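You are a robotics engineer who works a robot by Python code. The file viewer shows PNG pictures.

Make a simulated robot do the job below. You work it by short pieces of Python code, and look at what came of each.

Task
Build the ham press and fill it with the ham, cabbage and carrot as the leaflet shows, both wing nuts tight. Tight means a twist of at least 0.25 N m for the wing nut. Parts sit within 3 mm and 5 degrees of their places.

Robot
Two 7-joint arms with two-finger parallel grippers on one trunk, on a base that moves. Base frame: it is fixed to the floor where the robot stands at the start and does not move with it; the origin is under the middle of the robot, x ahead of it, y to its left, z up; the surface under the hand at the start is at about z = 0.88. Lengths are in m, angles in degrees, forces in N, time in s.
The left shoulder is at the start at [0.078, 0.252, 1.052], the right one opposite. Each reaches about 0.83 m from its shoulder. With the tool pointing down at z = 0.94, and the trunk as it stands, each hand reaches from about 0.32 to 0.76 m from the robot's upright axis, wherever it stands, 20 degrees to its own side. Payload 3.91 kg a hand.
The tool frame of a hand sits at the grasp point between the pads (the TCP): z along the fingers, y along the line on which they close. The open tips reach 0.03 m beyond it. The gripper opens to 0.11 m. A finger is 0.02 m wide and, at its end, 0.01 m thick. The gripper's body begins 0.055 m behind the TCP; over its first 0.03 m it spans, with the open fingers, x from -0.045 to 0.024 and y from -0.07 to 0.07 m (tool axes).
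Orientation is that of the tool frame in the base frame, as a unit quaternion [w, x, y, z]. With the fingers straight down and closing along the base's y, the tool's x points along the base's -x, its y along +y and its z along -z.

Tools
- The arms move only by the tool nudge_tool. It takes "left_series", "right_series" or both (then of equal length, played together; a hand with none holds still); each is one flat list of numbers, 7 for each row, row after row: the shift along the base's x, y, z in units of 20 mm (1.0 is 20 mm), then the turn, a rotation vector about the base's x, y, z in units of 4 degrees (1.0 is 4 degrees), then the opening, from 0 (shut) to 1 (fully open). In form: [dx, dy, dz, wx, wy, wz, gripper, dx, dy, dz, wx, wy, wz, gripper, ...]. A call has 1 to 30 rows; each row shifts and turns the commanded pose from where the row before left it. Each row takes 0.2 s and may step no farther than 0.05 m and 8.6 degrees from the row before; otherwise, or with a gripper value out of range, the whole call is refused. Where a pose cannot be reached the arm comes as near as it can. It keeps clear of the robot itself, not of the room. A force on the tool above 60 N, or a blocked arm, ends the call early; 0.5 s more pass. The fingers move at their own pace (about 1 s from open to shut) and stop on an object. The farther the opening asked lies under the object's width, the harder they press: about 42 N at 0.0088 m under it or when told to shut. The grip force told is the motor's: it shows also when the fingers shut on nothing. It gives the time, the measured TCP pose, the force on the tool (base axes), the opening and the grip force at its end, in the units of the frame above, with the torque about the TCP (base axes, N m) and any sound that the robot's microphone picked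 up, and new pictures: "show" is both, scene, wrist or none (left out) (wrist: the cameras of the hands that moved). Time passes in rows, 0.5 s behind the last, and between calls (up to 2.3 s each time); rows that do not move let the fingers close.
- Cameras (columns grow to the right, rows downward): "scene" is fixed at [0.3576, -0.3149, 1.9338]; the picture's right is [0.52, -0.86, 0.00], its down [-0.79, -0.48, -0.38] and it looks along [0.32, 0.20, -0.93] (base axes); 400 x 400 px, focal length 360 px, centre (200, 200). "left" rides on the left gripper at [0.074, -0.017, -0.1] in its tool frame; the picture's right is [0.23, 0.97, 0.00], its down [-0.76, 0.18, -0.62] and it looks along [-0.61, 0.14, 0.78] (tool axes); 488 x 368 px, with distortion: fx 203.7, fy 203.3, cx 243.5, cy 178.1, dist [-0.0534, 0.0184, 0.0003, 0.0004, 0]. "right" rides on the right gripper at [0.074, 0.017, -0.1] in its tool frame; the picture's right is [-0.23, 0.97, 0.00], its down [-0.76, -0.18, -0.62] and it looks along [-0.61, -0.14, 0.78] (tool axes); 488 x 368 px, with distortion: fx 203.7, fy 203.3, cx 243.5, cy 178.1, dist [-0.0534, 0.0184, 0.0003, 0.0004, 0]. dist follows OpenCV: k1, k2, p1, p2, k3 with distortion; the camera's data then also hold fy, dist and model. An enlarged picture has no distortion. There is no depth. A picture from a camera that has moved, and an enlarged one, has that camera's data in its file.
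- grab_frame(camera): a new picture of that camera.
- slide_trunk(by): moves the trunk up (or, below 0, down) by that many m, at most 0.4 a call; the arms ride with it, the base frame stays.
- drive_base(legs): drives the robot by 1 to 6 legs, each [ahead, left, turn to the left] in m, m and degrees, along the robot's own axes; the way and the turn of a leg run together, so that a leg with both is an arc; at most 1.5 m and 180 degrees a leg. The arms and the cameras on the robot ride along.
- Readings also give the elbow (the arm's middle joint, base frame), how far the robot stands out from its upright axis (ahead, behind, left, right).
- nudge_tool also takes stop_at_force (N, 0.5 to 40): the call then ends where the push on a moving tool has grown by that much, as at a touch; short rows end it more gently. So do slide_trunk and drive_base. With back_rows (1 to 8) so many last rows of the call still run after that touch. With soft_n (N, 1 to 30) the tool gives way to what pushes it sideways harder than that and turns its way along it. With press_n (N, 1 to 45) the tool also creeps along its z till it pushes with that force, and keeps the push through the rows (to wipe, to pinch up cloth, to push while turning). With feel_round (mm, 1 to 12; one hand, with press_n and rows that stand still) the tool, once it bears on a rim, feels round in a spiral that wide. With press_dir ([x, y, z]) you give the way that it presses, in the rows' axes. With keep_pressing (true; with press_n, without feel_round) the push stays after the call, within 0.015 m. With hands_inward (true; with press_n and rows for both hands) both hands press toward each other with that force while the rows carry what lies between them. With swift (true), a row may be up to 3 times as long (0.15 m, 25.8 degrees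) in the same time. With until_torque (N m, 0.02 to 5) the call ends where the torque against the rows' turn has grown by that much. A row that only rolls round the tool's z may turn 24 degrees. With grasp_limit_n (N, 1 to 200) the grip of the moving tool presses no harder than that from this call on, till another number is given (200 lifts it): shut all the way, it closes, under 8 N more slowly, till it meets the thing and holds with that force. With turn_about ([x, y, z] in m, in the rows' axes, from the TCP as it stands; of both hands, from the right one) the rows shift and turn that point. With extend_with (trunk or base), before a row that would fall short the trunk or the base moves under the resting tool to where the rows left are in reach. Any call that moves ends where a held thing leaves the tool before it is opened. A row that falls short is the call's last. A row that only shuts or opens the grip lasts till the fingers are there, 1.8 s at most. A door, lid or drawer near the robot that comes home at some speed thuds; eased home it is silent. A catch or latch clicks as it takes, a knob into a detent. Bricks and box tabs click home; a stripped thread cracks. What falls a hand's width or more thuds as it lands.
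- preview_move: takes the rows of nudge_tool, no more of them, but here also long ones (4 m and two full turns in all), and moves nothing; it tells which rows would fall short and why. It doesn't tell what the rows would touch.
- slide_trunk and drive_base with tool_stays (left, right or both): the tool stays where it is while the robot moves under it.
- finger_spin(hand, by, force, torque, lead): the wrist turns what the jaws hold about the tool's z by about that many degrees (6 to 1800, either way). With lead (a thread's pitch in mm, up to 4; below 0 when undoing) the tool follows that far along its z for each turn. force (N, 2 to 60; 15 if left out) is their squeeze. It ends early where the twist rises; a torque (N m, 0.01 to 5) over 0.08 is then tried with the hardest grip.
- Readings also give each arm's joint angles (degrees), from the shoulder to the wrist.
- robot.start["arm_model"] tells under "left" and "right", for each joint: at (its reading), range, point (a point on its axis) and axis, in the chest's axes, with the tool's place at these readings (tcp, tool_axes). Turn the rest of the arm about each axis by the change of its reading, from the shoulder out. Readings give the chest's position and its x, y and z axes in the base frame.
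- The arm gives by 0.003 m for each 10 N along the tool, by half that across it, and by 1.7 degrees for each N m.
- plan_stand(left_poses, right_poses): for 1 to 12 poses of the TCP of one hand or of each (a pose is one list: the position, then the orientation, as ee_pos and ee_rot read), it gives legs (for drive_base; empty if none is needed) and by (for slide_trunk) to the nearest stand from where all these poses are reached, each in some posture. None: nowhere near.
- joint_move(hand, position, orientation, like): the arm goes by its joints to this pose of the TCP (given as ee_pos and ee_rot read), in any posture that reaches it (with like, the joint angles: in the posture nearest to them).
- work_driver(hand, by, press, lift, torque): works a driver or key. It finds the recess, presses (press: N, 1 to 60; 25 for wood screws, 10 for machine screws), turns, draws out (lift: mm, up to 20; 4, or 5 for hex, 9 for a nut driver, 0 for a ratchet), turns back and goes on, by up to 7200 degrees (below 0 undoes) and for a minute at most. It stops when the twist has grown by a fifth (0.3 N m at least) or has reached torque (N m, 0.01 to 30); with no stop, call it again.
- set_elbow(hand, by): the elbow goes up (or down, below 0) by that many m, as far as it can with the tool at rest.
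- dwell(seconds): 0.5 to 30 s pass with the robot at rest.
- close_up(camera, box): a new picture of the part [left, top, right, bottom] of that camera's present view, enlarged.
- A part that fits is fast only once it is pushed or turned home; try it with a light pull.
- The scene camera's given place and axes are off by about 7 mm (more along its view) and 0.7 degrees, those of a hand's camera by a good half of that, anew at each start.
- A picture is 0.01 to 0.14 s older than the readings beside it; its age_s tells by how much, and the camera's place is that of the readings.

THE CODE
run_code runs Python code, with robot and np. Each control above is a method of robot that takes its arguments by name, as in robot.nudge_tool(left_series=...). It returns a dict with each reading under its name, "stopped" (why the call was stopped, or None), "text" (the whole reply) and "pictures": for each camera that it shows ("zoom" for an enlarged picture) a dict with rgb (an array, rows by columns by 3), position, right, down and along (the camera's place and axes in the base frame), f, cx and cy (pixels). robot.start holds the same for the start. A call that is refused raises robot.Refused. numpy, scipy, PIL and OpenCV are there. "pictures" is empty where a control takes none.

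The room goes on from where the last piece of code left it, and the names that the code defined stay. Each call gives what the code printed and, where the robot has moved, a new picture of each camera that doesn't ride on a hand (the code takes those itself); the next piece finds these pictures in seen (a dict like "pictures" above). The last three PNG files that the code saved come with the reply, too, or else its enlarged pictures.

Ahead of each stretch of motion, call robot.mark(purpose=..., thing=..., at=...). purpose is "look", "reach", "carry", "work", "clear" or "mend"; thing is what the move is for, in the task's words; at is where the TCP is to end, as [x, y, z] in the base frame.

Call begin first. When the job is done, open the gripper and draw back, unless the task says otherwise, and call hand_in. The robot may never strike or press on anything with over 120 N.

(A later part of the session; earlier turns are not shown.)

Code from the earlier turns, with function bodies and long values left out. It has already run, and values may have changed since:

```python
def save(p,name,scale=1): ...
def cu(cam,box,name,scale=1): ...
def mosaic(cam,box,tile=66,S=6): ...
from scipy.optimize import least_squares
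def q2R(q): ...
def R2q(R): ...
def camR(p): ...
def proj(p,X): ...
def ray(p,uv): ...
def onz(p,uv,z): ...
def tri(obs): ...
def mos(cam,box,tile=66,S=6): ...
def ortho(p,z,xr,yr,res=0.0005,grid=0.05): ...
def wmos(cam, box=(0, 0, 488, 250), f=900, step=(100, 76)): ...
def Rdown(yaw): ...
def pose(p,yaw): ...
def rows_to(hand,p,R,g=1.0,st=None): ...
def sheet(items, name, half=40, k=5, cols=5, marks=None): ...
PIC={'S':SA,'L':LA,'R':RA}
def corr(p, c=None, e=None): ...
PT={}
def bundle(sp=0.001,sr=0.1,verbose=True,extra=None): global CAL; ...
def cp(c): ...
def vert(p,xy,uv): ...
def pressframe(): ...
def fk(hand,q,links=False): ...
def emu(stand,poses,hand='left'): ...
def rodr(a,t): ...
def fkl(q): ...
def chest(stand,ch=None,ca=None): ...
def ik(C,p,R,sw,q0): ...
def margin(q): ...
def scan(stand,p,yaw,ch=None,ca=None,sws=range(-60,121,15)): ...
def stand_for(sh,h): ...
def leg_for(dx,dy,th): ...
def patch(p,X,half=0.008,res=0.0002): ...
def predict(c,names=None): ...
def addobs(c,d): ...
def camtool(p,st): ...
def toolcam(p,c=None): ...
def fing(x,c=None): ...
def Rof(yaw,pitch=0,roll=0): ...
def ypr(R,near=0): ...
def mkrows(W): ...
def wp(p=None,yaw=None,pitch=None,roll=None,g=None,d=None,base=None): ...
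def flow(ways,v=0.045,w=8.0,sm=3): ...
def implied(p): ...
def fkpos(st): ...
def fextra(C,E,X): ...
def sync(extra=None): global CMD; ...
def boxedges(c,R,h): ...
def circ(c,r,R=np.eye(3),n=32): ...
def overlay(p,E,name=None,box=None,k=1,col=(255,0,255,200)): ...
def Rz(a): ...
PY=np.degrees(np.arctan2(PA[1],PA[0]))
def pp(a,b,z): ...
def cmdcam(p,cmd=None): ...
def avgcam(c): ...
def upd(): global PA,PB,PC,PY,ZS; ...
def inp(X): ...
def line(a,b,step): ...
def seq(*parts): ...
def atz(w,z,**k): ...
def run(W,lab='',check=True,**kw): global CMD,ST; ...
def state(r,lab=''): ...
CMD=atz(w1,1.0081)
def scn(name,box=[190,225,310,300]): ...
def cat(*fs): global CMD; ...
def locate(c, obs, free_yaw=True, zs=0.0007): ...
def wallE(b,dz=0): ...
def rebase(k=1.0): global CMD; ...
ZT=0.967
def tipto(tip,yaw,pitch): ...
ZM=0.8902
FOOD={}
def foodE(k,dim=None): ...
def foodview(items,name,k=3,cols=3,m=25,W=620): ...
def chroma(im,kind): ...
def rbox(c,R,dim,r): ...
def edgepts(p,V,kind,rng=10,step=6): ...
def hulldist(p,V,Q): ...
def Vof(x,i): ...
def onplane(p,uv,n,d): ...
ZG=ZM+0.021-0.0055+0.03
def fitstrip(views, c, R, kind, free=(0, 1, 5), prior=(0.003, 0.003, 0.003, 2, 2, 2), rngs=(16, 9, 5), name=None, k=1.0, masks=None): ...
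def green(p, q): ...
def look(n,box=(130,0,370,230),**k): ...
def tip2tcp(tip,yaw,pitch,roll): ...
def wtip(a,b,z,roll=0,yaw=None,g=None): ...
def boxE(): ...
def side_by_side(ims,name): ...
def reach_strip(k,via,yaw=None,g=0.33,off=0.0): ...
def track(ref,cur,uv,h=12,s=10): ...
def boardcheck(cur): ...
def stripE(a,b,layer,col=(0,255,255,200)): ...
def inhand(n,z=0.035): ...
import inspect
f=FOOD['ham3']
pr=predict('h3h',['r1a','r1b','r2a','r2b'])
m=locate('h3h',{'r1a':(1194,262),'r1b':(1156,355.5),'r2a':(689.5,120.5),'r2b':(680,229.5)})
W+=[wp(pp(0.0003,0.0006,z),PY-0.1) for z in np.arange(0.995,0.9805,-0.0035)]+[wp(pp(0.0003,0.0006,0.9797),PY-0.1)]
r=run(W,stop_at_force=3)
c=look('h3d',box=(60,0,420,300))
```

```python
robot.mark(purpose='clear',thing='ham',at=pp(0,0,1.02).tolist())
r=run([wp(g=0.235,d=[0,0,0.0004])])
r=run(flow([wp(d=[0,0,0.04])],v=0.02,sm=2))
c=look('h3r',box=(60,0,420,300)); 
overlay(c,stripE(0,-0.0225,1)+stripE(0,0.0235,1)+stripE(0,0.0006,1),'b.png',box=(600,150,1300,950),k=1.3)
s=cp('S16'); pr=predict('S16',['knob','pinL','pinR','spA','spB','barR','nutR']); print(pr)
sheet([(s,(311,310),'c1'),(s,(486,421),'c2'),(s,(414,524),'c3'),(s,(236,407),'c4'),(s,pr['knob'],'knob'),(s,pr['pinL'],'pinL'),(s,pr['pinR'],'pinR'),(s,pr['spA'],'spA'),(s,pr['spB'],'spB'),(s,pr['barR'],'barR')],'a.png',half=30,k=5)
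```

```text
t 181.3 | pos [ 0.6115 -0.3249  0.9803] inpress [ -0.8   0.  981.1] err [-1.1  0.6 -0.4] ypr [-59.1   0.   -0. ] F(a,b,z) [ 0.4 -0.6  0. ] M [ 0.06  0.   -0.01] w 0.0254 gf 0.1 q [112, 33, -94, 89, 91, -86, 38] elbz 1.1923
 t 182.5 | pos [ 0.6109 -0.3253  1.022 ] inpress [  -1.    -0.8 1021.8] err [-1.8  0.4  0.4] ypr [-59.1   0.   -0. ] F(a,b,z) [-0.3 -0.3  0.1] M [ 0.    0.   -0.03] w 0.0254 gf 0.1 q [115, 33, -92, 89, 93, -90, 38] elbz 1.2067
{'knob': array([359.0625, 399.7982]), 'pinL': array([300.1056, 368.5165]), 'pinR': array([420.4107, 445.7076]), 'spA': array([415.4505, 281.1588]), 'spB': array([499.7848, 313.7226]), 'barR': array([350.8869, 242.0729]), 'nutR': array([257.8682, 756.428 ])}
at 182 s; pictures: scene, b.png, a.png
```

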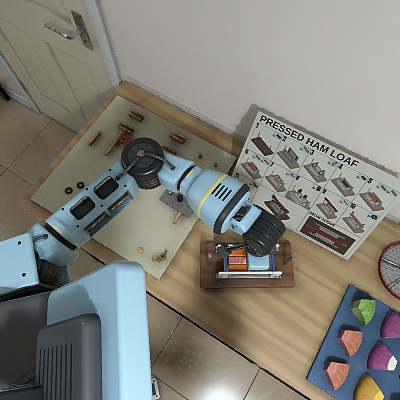

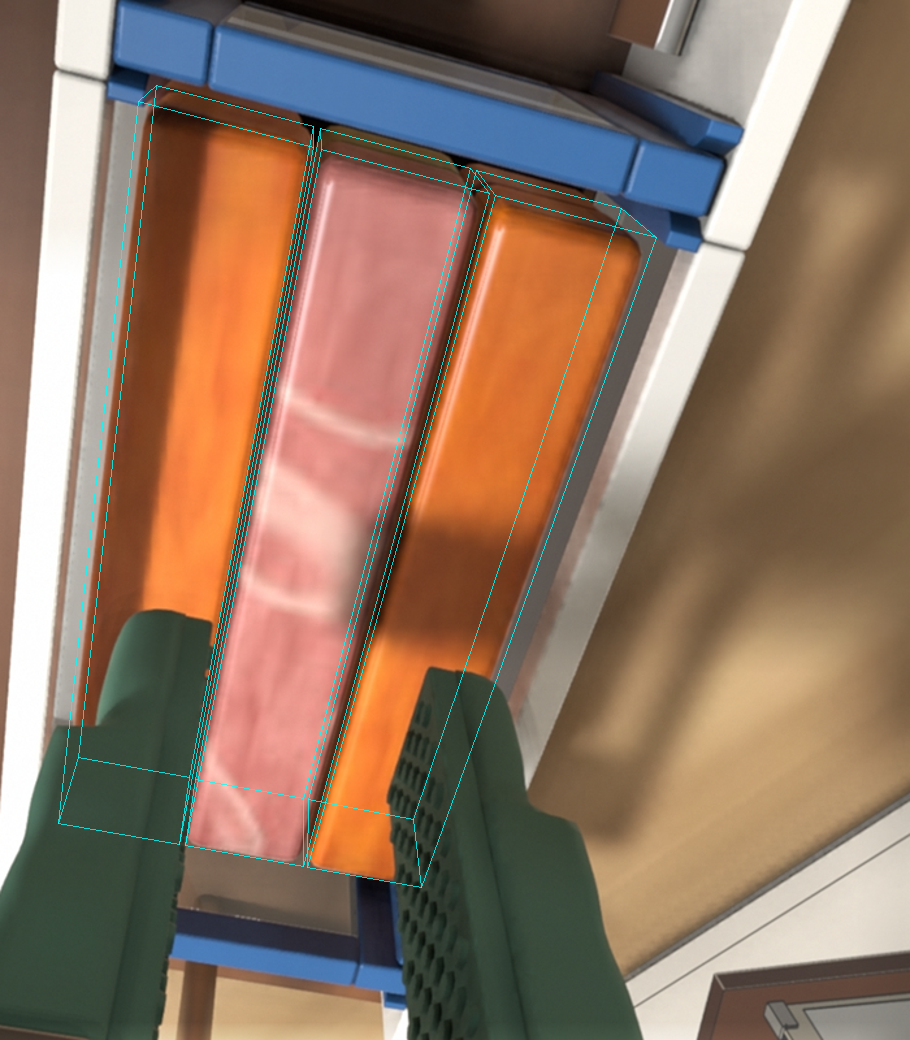

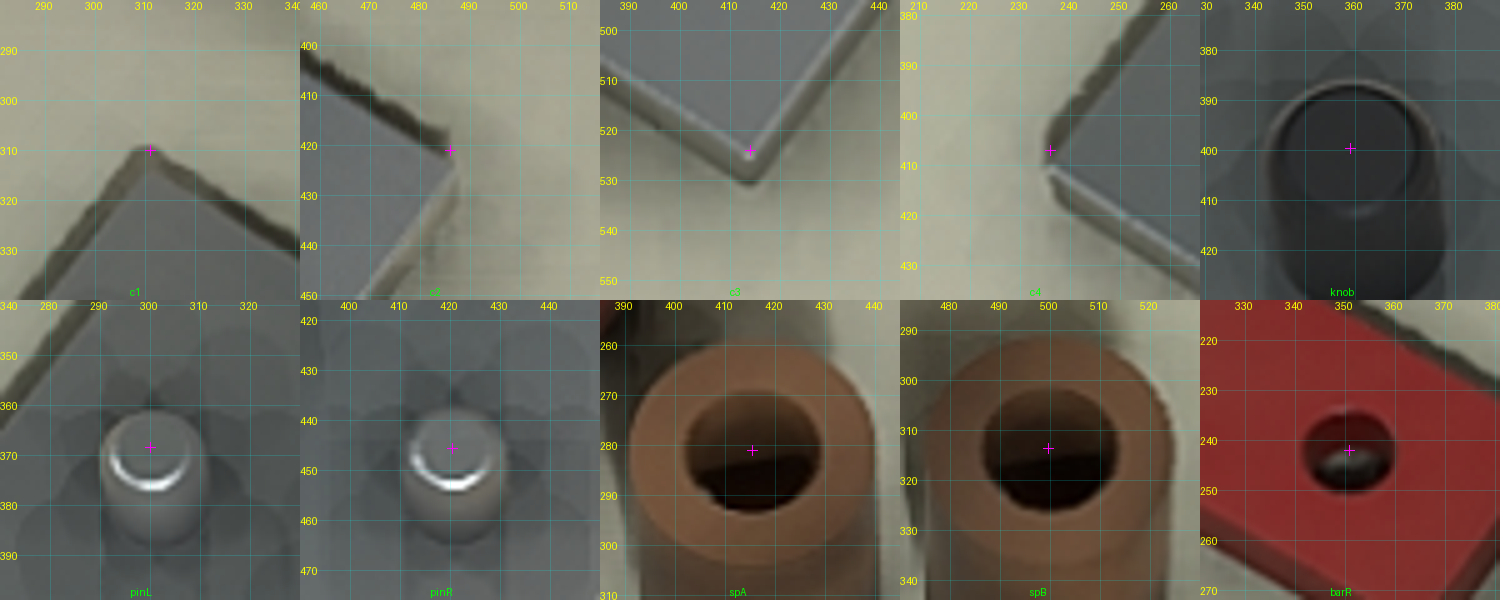

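```python
cs=np.array([onz(s,uv,0.8962) for uv in [(310.5,314),(487,423),(414,526),(235.5,410.5)]]).reshape(4,3)
print(np.round(cs,4),[round(np.linalg.norm(cs[i]-cs[(i+1)%4])*1000,1) for i in range(4)],cs.mean(0))
u=(cs[1]-cs[0]+cs[2]-cs[3]); LY=np.degrees(np.arctan2(u[1],u[0])); u2=PT['pinR']-PT['pinL']; print(LY,np.degrees(np.arctan2(u2[1],u2[0])))
k=PT['knob']
robot.mark(purpose='reach',thing='lid',at=[k[0],k[1],0.932])
W=flow([wp(pp(0,0.015,1.05),-61,g=0.26),wp([0.675,-0.17,1.05],-78,g=0.3),wp([k[0],k[1]-0.01,1.0],LY,g=0.3),wp([k[0],k[1],0.97],LY,g=0.3),wp([k[0],k[1],0.945],LY,g=0.3)])
r=run(W); rebase(0.8)
c=look('lida',box=(60,0,420,300))
lidE=lambda c_,yaw,z0: boxedges([c_[0],c_[1],z0+0.003],Rz(yaw),[0.057,0.034,0.003])
overlay(c,lidE(k,LY,ZM),'b.png',k=0.8)
pr=predict('lida',['knob','pinL','pinR','spA','spB']); print(pr)
sheet([(c,uv,n) for n,uv in pr.items()],'a.png',half=100,k=2,cols=3)
```

```text
[[ 0.7238  0.0033  0.8962]
 [ 0.7177 -0.1094  0.8962]
 [ 0.6497 -0.1061  0.8962]
 [ 0.6569  0.0074  0.8962]] [np.float64(112.8), np.float64(68.1), np.float64(113.7), np.float64(67.1)] [ 0.687  -0.0512  0.8962]
-93.34473906348755 -93.79099318630395
 t 185.2 | pos [ 0.6851 -0.0515  0.9445] inpress [-197.2  203.9  944.5] err [-0.9  1.  -0.5] ypr [-93.4  -0.    0.2] F(a,b,z) [ 0.2 -0.4 -0.4] M [ 0.03 -0.01  0.  ] w 0.0332 gf 0.0 q [106, 78, -94, 112, 86, -82, -17] elbz 1.1788
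  rebase [-0.8  0.4 -0.1] [0.09 0.07 0.11]
{'knob': array([839.8137, 729.0201]), 'pinL': array([901.8663, 467.3463]), 'pinR': array([795.6639, 864.5078]), 'spA': array([1294.347 ,  749.8594]), 'spB': array([1208.5482,  958.4529])}
at 185 s; pictures: scene, b.png, a.png
```

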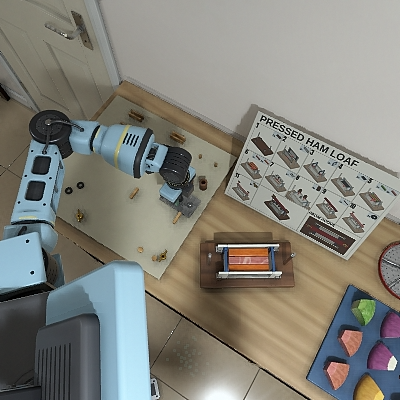

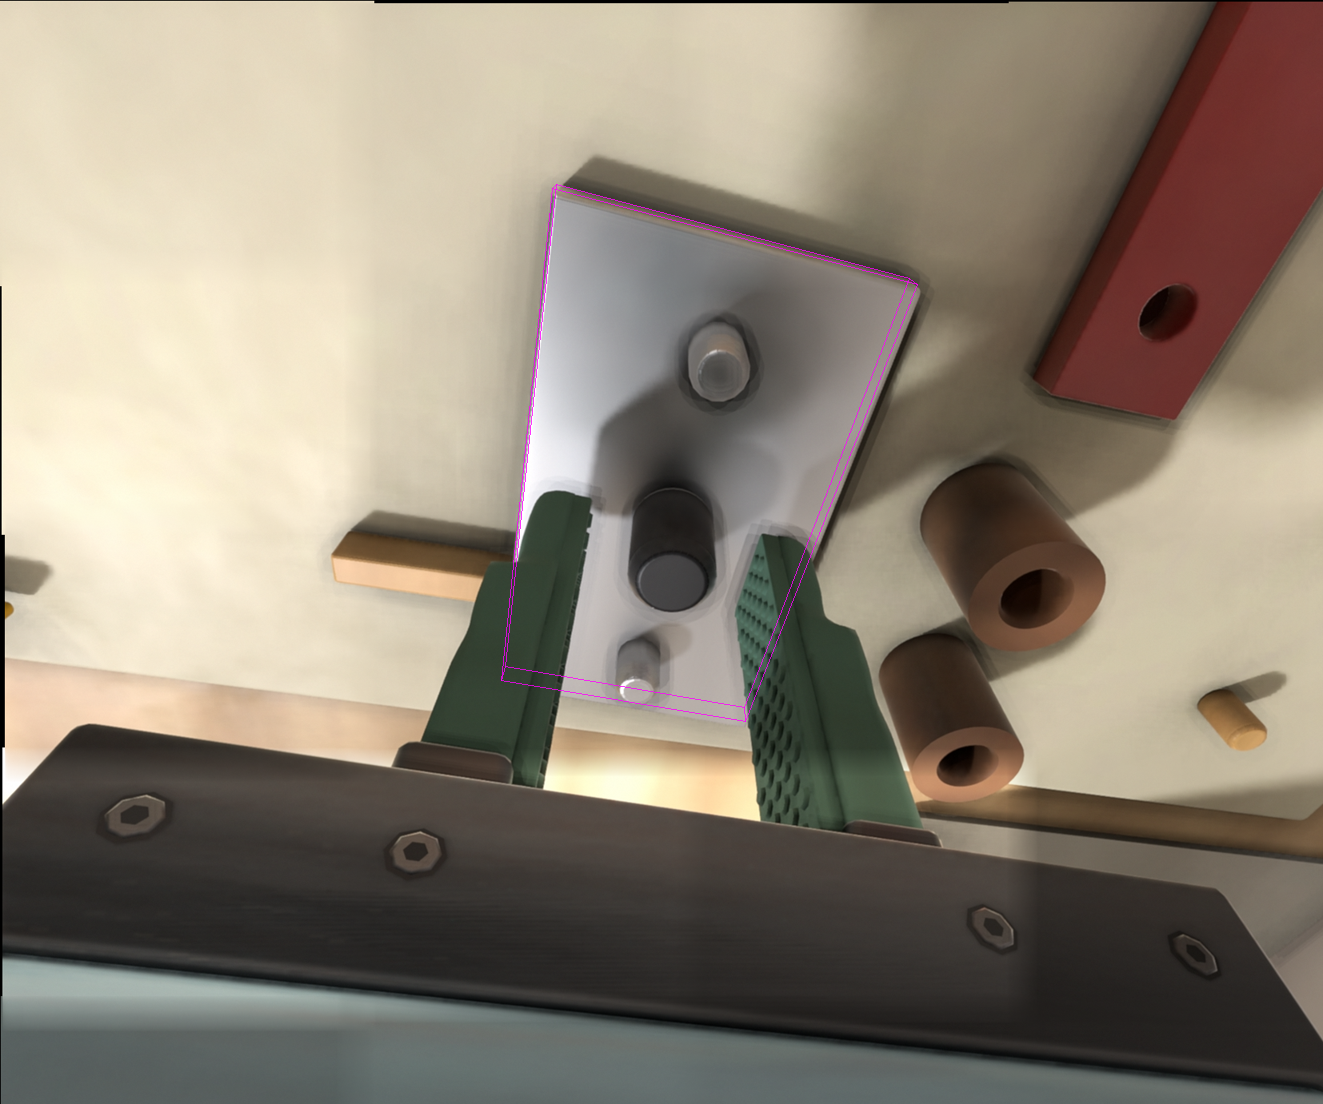

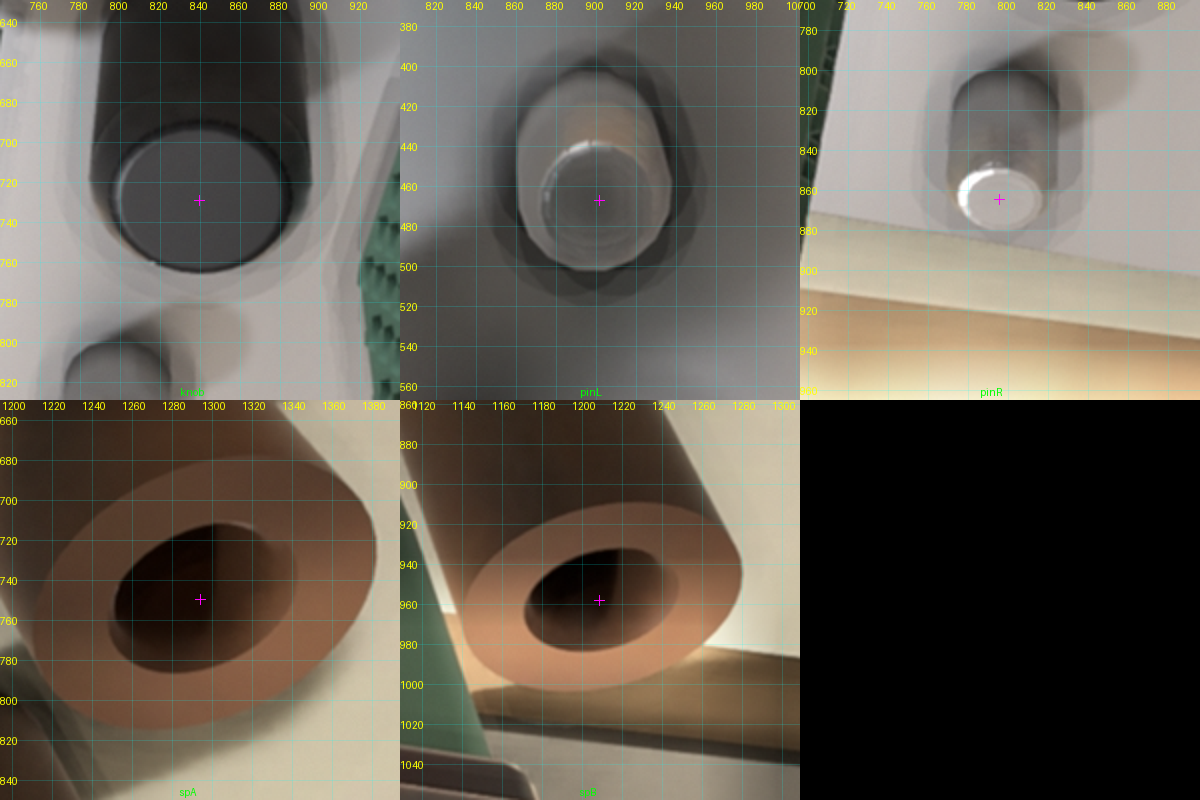

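```python
S=scn('S17'); boardcheck(S); save(S,'s.png',1.6)
run(flow([wp([k[0],k[1],0.931],LY-0.1,g=0.24)],v=0.007,sm=1)); r=run([wp(g=0)],grasp_limit_n=30)
c=look('lidg',box=(120,20,380,290))
tc=toolcam(PIC['lidg'])
def lidtool(dx=0,dy=0,zt=0.0348,yaw=0,L=0.0565,Wd=0.034,col=(0,255,255,200)):
    R=Rz(yaw); E=boxedges([dx,dy,zt+0.003],R,[L,Wd,0.003]); return E
overlay(tc,lidtool(),'b.png',k=1.0,col=(0,255,255,160))
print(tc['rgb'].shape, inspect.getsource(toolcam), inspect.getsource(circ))
```

```text
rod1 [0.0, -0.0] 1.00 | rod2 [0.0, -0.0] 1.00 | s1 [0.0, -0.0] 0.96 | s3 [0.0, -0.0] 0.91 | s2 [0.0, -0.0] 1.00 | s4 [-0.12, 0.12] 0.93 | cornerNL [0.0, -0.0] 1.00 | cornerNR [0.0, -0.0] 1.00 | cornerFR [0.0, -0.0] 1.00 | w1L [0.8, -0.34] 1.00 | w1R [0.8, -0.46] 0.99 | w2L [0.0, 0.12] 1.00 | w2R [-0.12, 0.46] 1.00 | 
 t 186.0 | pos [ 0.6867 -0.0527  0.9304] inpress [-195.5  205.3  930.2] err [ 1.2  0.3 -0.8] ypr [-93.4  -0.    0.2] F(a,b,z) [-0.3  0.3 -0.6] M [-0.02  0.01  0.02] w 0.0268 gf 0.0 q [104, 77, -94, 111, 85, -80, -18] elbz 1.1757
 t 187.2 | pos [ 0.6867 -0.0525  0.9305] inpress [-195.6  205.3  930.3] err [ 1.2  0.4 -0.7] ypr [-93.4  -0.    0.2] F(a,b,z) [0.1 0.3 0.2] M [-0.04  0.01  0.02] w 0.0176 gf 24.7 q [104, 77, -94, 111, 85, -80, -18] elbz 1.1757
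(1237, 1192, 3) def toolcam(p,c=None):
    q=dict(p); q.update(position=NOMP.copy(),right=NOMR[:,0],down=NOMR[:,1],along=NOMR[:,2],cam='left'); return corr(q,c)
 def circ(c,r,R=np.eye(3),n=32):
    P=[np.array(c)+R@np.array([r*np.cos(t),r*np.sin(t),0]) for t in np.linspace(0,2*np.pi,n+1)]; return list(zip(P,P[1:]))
at 187 s; pictures: scene, s.png, b.png
```

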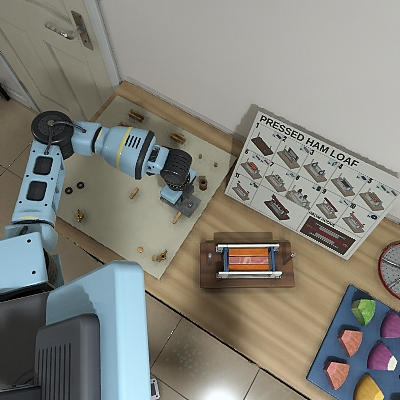

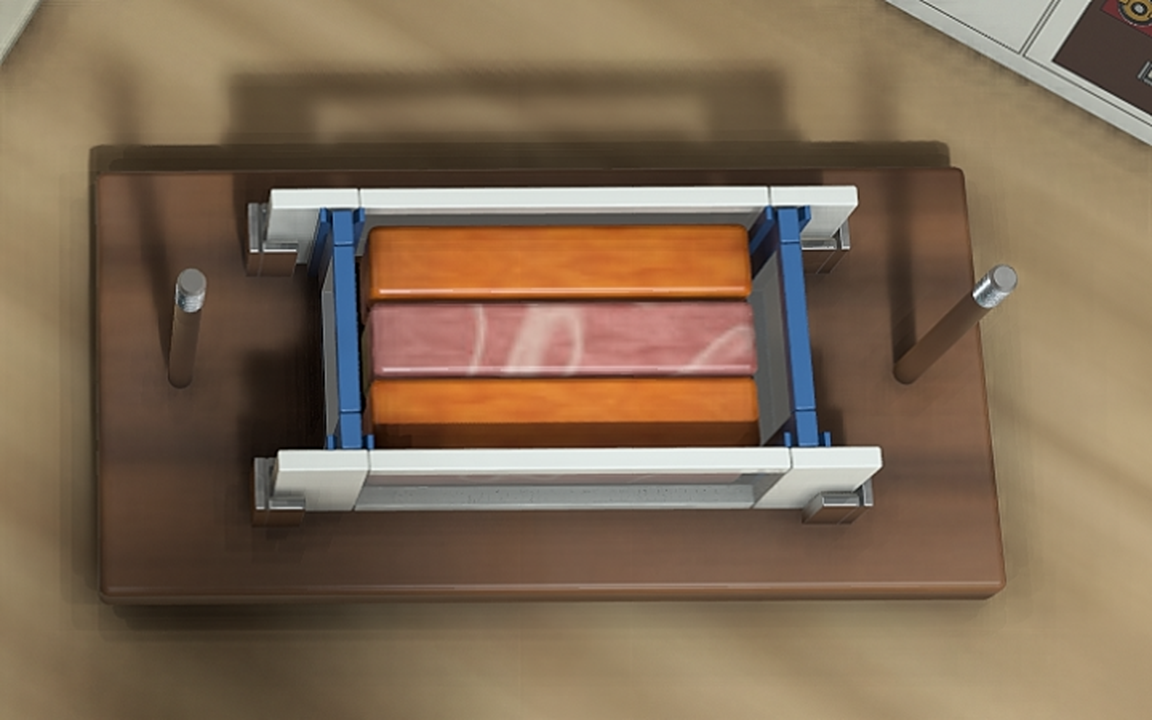

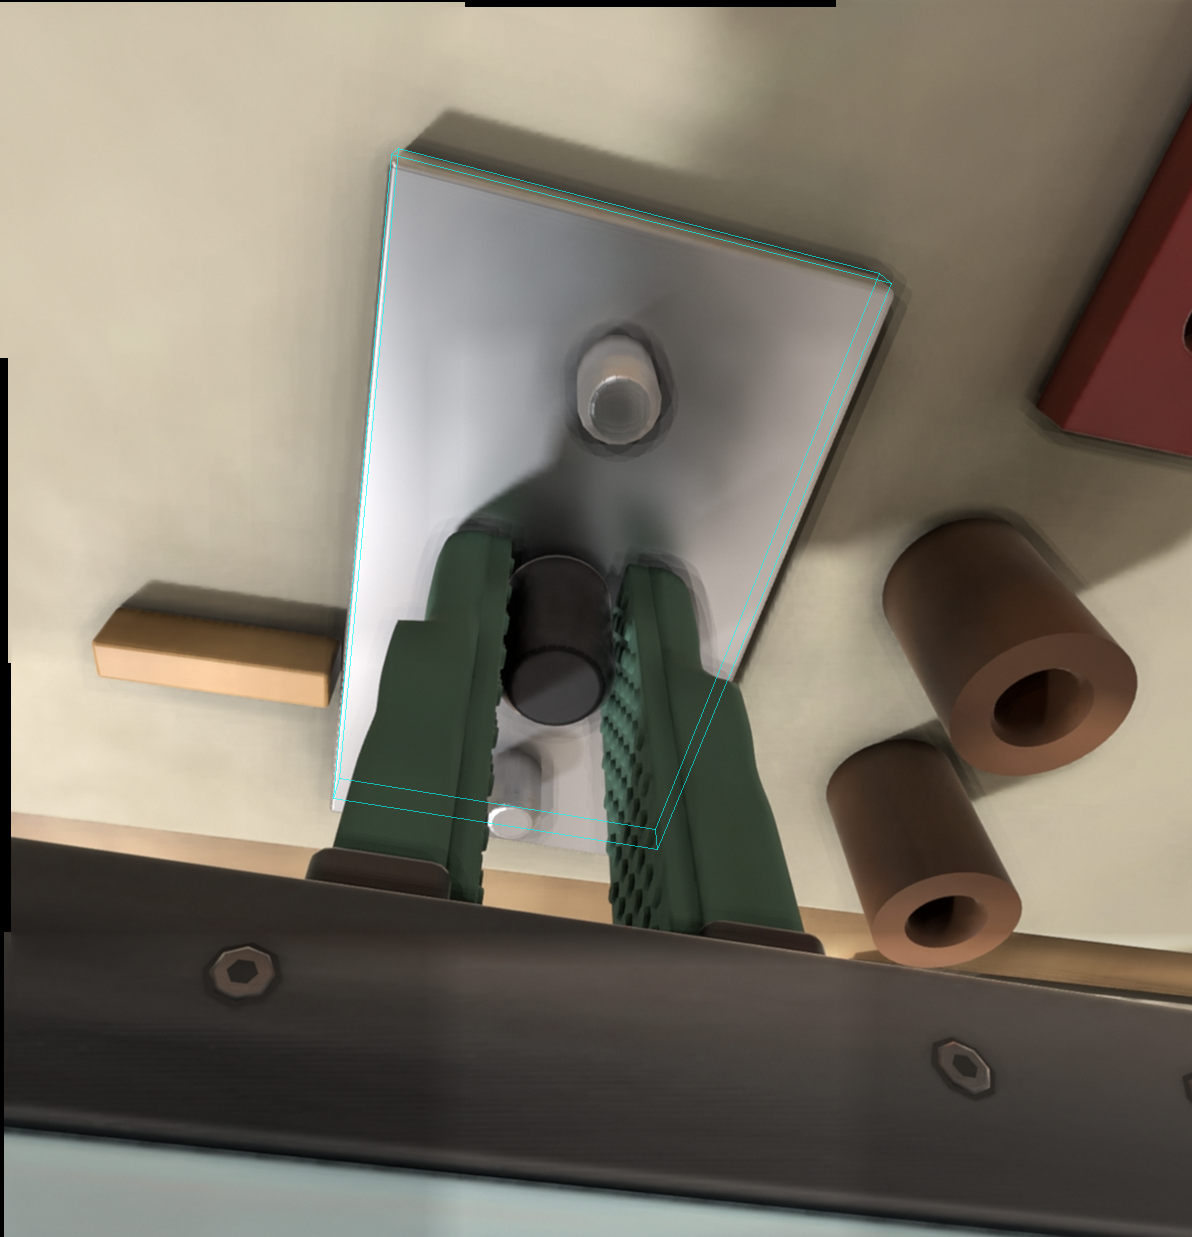

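```python
sheet([(tc,(395,158),'NL'),(tc,(888,288),'NR'),(tc,(333,805),'FL'),(tc,(600,850),'Fedge'),(tc,(735,670),'Redge'),(tc,(510,821),'pinR')],'a.png',half=25,k=8,cols=3)
sheet([(tc,(619,407),'pinL'),(tc,(556,686),'knob')],'b.png',half=60,k=4)
```

```text
at 187 s; pictures: a.png, b.png
```

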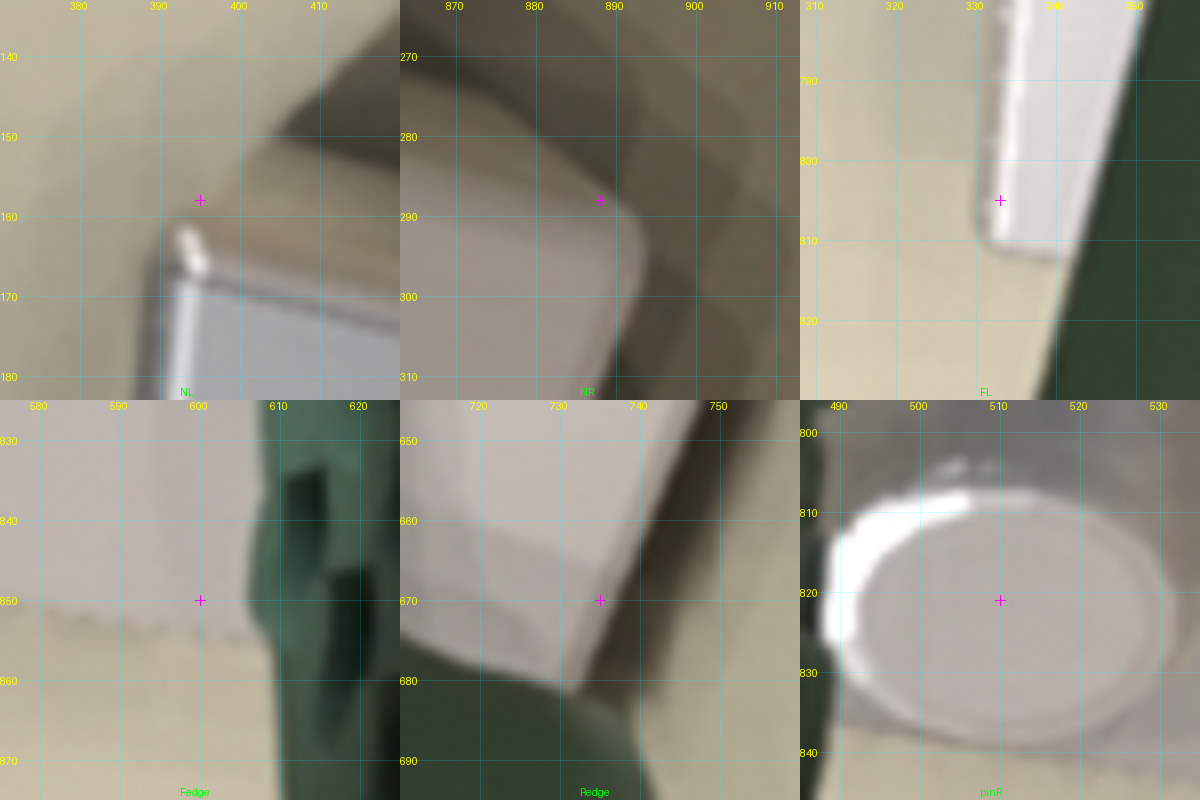

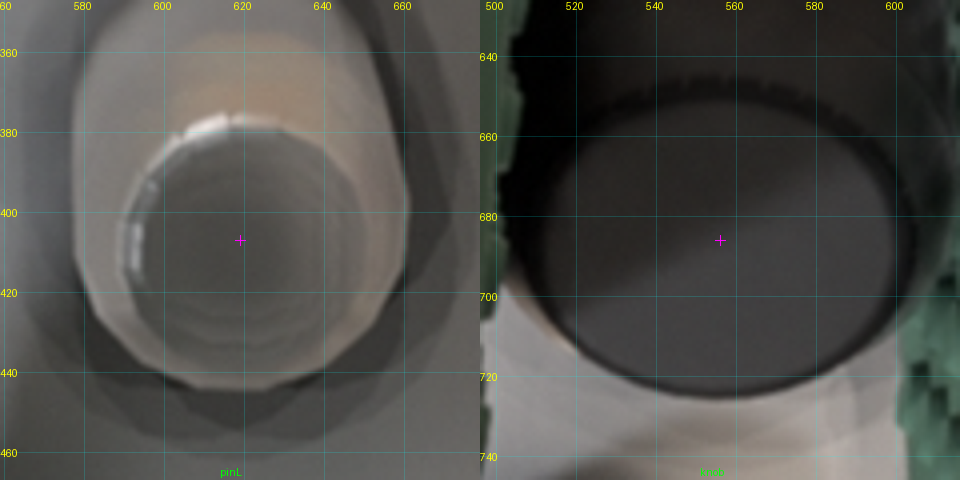

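```python
def linedist(p,A,B,uv):
    a,b=proj(p,A)[0],proj(p,B)[0]; d=(b-a)/np.linalg.norm(b-a); v=np.array(uv)-a; return d[0]*v[1]-d[1]*v[0]
def fitlid(tc,o,zb=0.0404):
    def f(x):
        dx,dy,zt,yaw,L,Wd,zp,zk,P=x; R=Rz(yaw*1000); T=lambda a,b,z: np.array([dx,dy,0])+R@np.array([a,b,z])
        r=[proj(tc,T(L,-Wd,zt))[0]-o['NL'],proj(tc,T(L,Wd,zt))[0]-o['NR'],proj(tc,T(-L,-Wd,zt))[0]-o['FL'],
           [linedist(tc,T(-L,-Wd,zt),T(-L,Wd,zt),o['F'])],[linedist(tc,T(-L,Wd,zt),T(L,Wd,zt),o['R'])],
           [linedist(tc,T(L,-Wd,zb),T(L,Wd,zb),o['B1'])],[linedist(tc,T(L,-Wd,zb),T(L,Wd,zb),o['B2'])],
           proj(tc,T(P,0,zp))[0]-o['pinL'],proj(tc,T(-P,0,zp))[0]-o['pinR'],proj(tc,T(0,0,zk))[0]-o['knob'],[(P-0.038)/0.0005,(zk-0.0072)/0.001]]
        return np.concatenate(r)
    s=least_squares(f,[0,0,0.033,0,0.0565,0.034,0.017,0.007,0.038],x_scale=1e-3); print(np.round(s.x*1000,2),np.round(s.fun,1)); return s.x
x=fitlid(tc,dict(NL=(388.5,162.5),NR=(896,292),FL=(329.8,810),F=(600,854.5),R=(737,670),B1=(415,152.5),B2=(868,273),pinL=(619.5,407.5),pinR=(510.5,822),knob=(555.5,687.5)))
```

```text
[ 0.67 -0.42 29.59  0.13 55.72 33.31 15.87  5.94 37.49] [-0.1 -2.  -0.8  0.8 -0.1  1.1  0.5  0.  -1.3 -0.   0.7 -0.1  0.2  0.   0.5 -0.3 -1.  -1.3]
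at 187 s; pictures: none, as the robot has not moved
```

```python
robot.mark(purpose='carry',thing='lid',at=pp(0,0,0.990).tolist())
W=flow([wp(d=[0,0,0.05]),wp([0.688,-0.08,1.02],-90),wp([0.69,-0.2,1.04],-72),wp(pp(0,0.02,1.04),PY),wp(pp(0,0,1.03),PY),wp(pp(0,0,1.0125),PY)],v=0.04)
r=run(W); rebase(0.7)
c=look('lidh',box=(120,0,380,290)); save(c,'b.png',0.9)
pr=predict('lidh',['r1a','r1b','r2a','r2b'])
sheet([(c,uv,n) for n,uv in pr.items()],'a.png',half=30,k=5)
```

```text
t 190.0 | pos [ 0.6124 -0.325   1.0111] inpress [  -0.2    1.  1011.1] err [ 0.8  0.7 -1.4] ypr [-59.1  -0.2   0.1] F(a,b,z) [ 0.   0.8 -3.2] M [-0.01  0.01 -0.03] w 0.0176 gf 24.8 q [115, 33, -92, 90, 93, -89, 39] elbz 1.2036
  rebase [ 1.   0.5 -1.2] [ 0.07 -0.31  0.02]
at 190 s; pictures: scene, b.png, a.png
```

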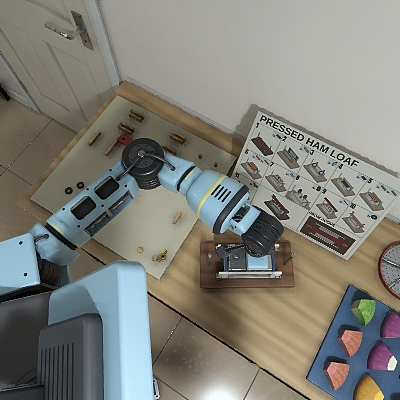

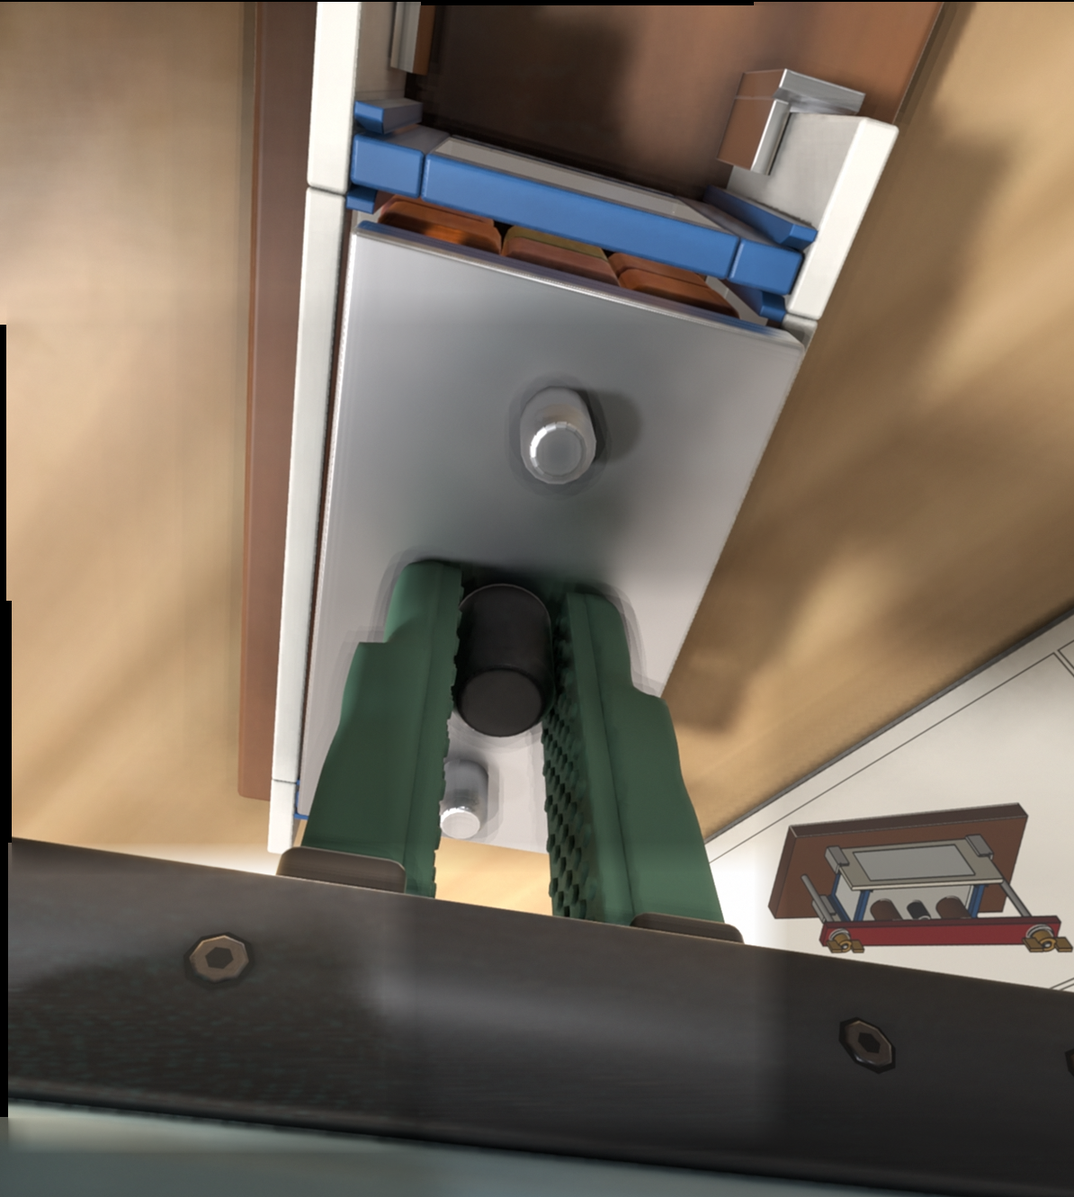

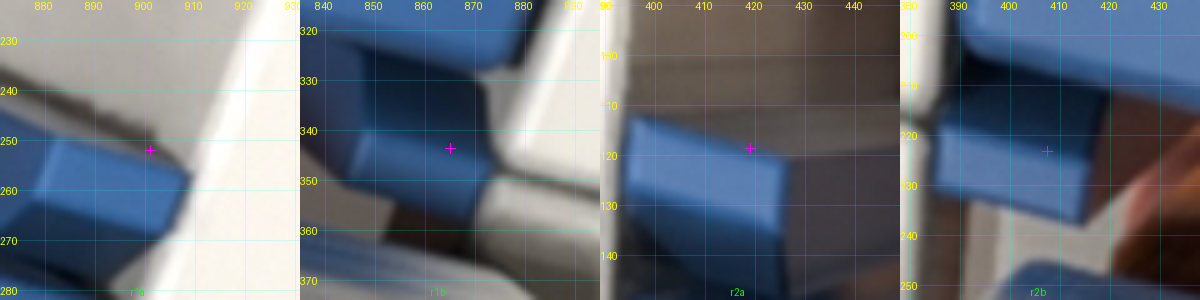

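```python
m=locate('lidh',{'r1a':(893,259),'r1b':(858.5,348.5),'r2a':(410,124),'r2b':(400.5,227.5)})
tc2=toolcam(PIC['lidh'])
def transfer(p,q,uv,z): return proj(q,onz(p,uv,z).reshape(3))[0]
its=[(tc2,transfer(tc,tc2,uv,z),n) for n,uv,z in [('NL',(388.5,162.5),.031),('NR',(896,292),.031),('FL',(329.8,810),.031),('F',(600,854.5),.031),('R',(737,670),.031),('pinR',(510.5,822),.017)]]
sheet(its,'a.png',half=25,k=8,cols=3)
q=corr(cmdcam(PIC['lidh'],m))
E=[(pp(-0.085,b,ZT),pp(0.085,b,ZT),(255,0,255,200)) for b in (-0.0347,0.035)]+[(pp(a,-0.04,ZT),pp(a,0.04,ZT),(255,0,255,200)) for a in (-0.0575,0.0575)]
overlay(q,E,'b.png',box=(250,100,950,1000),k=1.4)
```

```text
located [  -0.8    2.  1011.1] [ 0.13 -0.16  0.01] res [ 0.4 -1.1 -0.8  0.6  1.  -0.2 -0.7  0.7]
at 190 s; pictures: a.png, b.png
```

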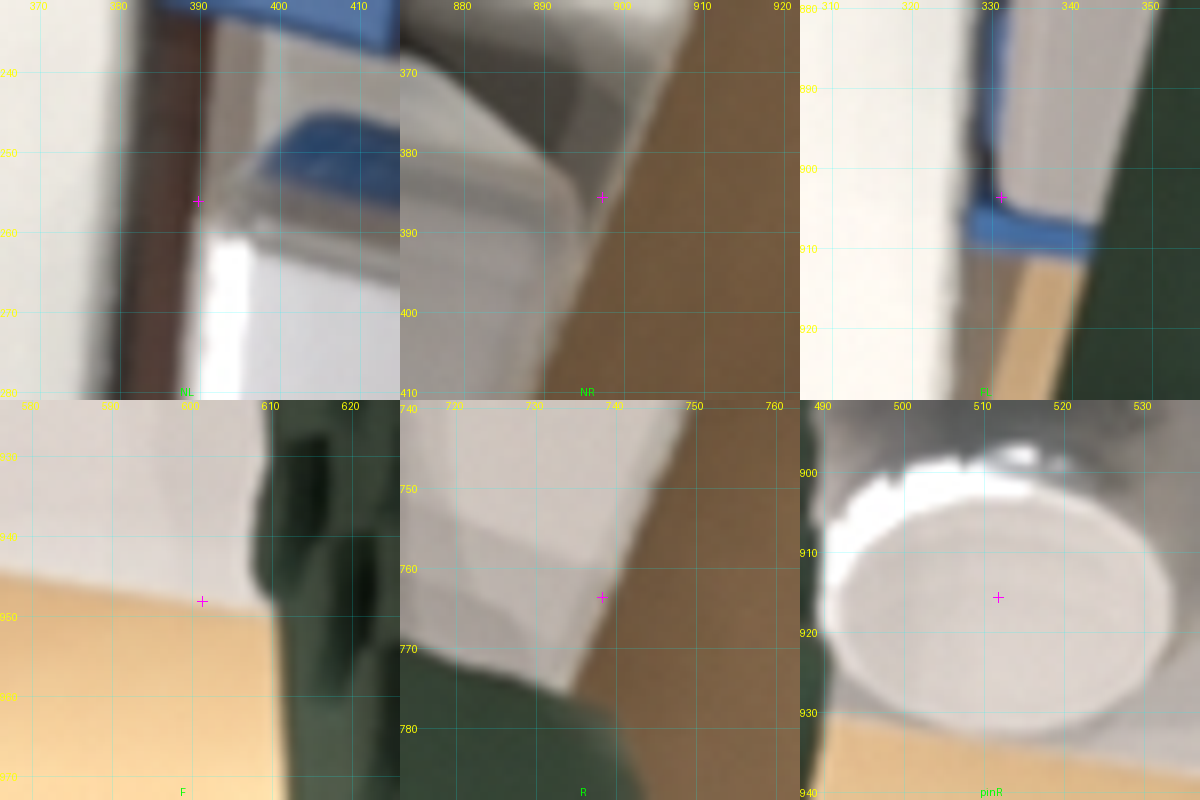

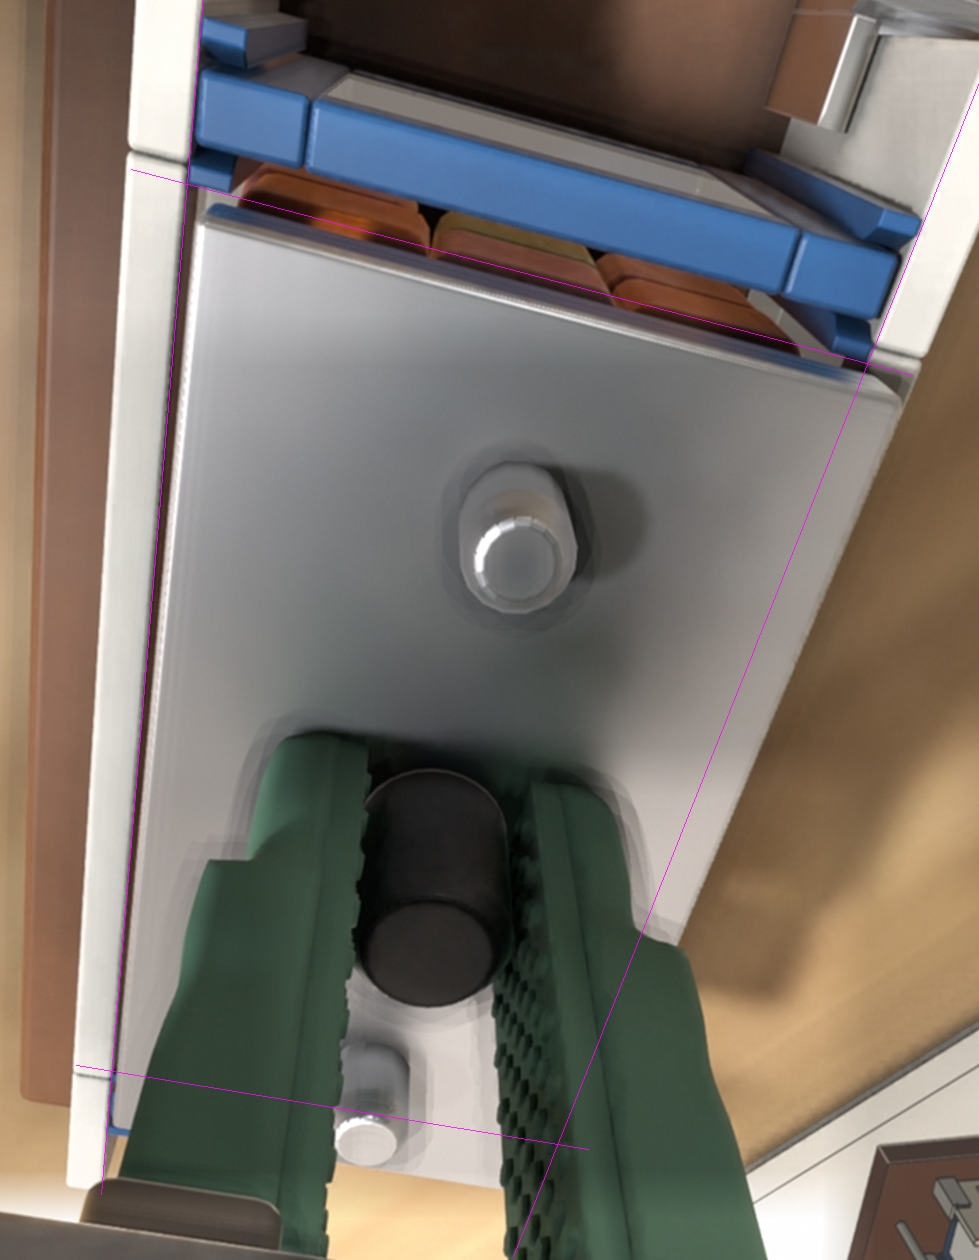

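```python
CMD[:3]=0.85*m[:3]+0.15*CMD[:3]
W=[wp(pp(0.0,0.0004,z),PY) for z in (1.0105,1.009,1.007,1.005,1.002,0.999,0.996,0.993,0.9915,0.990,0.9885)]
r=run(W,stop_at_force=4.5); print(r['stopped'])
c=look('lidd',box=(120,0,380,290)); save(c,'b.png',0.9)
```

```text
t 192.6 | pos [ 0.6105 -0.3252  0.9899] inpress [ -0.2  -1.2 990.6] err [-1.5 -0.6  2.1] ypr [-59.1   0.1   0.1] F(a,b,z) [-0.6 -0.2  1.7] M [-0.03  0.05 -0.02] w 0.0176 gf 24.6 q [113, 33, -93, 89, 91, -88, 39] elbz 1.1912
None
at 193 s; pictures: scene, b.png
```

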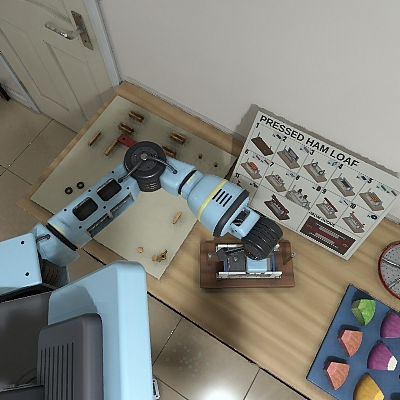

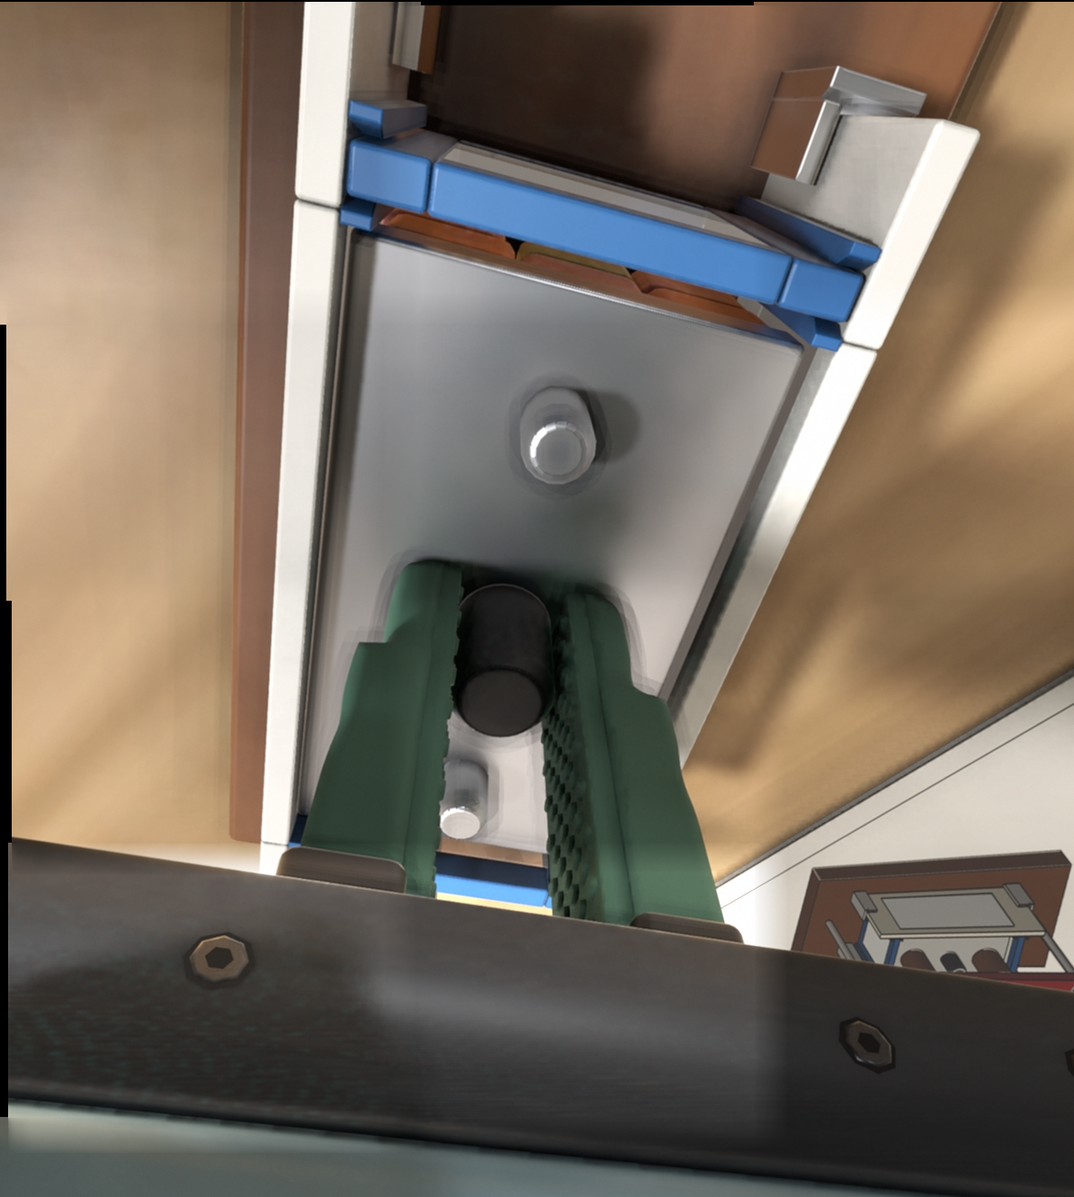

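```python
robot.mark(purpose='clear',thing='lid',at=pp(0,0,1.04).tolist())
r=run([wp(g=0.22,d=[0,0,0.001])])
A=PT['spA']
robot.mark(purpose='reach',thing='sleeve (spring)',at=[A[0],A[1],0.935])
W=flow([wp(d=[0,0,0.03]),wp(pp(0,0.015,1.045),g=0.3),wp([0.70,-0.17,1.045],g=0.36),wp([A[0]-0.003,A[1]-0.01,1.0],g=0.36),wp([A[0],A[1],0.975],g=0.36),wp([A[0],A[1],0.947],g=0.36)])
W=[wp(d=[0,0,0.006])]+W
r=run(W); rebase(0.8)
c=look('spAa',box=(120,40,380,290))
overlay(c,circ(A,0.0125)+circ(A,0.0065)+circ([A[0],A[1],ZM],0.0125),'b.png',k=0.8)
S=scn('S18'); boardcheck(S); 
E=circ(pp(-0.038,0,0.9728),0.004)+circ(pp(0.038,0,0.9728),0.004)+circ(pp(0,0,0.9827),0.007)
overlay(S,E,'s.png',box=(150,100,570,350),k=3)
```

```text
t 193.2 | pos [ 0.6103 -0.3251  0.9896] inpress [ -0.3  -1.2 990.3] err [-1.5 -0.5  0.8] ypr [-59.1   0.1   0.1] F(a,b,z) [0.1 0.  0.3] M [ 0.01  0.   -0.01] w 0.0242 gf 0.1 q [113, 33, -93, 89, 91, -88, 39] elbz 1.1912
 t 196.3 | pos [ 0.7559 -0.0434  0.9475] inpress [-167.9  268.1  947.9] err [-1.8 -0.5  0.9] ypr [-59.1  -0.2   0.1] F(a,b,z) [ 0.1  0.9 -1.4] M [-0.01 -0.04  0.01] w 0.0398 gf 0.0 q [107, 74, -94, 96, 88, -82, 5] elbz 1.1794
  rebase [-1.1 -0.7  1. ] [-0.05 -0.24 -0.05]
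rod1 [0.0, -0.0] 1.00 | rod2 [0.0, -0.0] 1.00 | s1 [0.0, -0.0] 0.97 | s3 [0.0, -0.0] 0.91 | s2 [0.0, -0.0] 1.00 | s4 [0.0, 0.12] 0.96 | cornerNL [0.0, -0.0] 1.00 | cornerNR [0.0, -0.0] 1.00 | cornerFR [0.0, -0.0] 1.00 | w1L [0.8, -0.58] 1.00 | w1R [0.8, -0.58] 0.99 | w2L [0.0, -0.0] 1.00 | w2R [-0.12, 0.23] 1.00 |
at 196 s; pictures: scene, b.png, s.png
```

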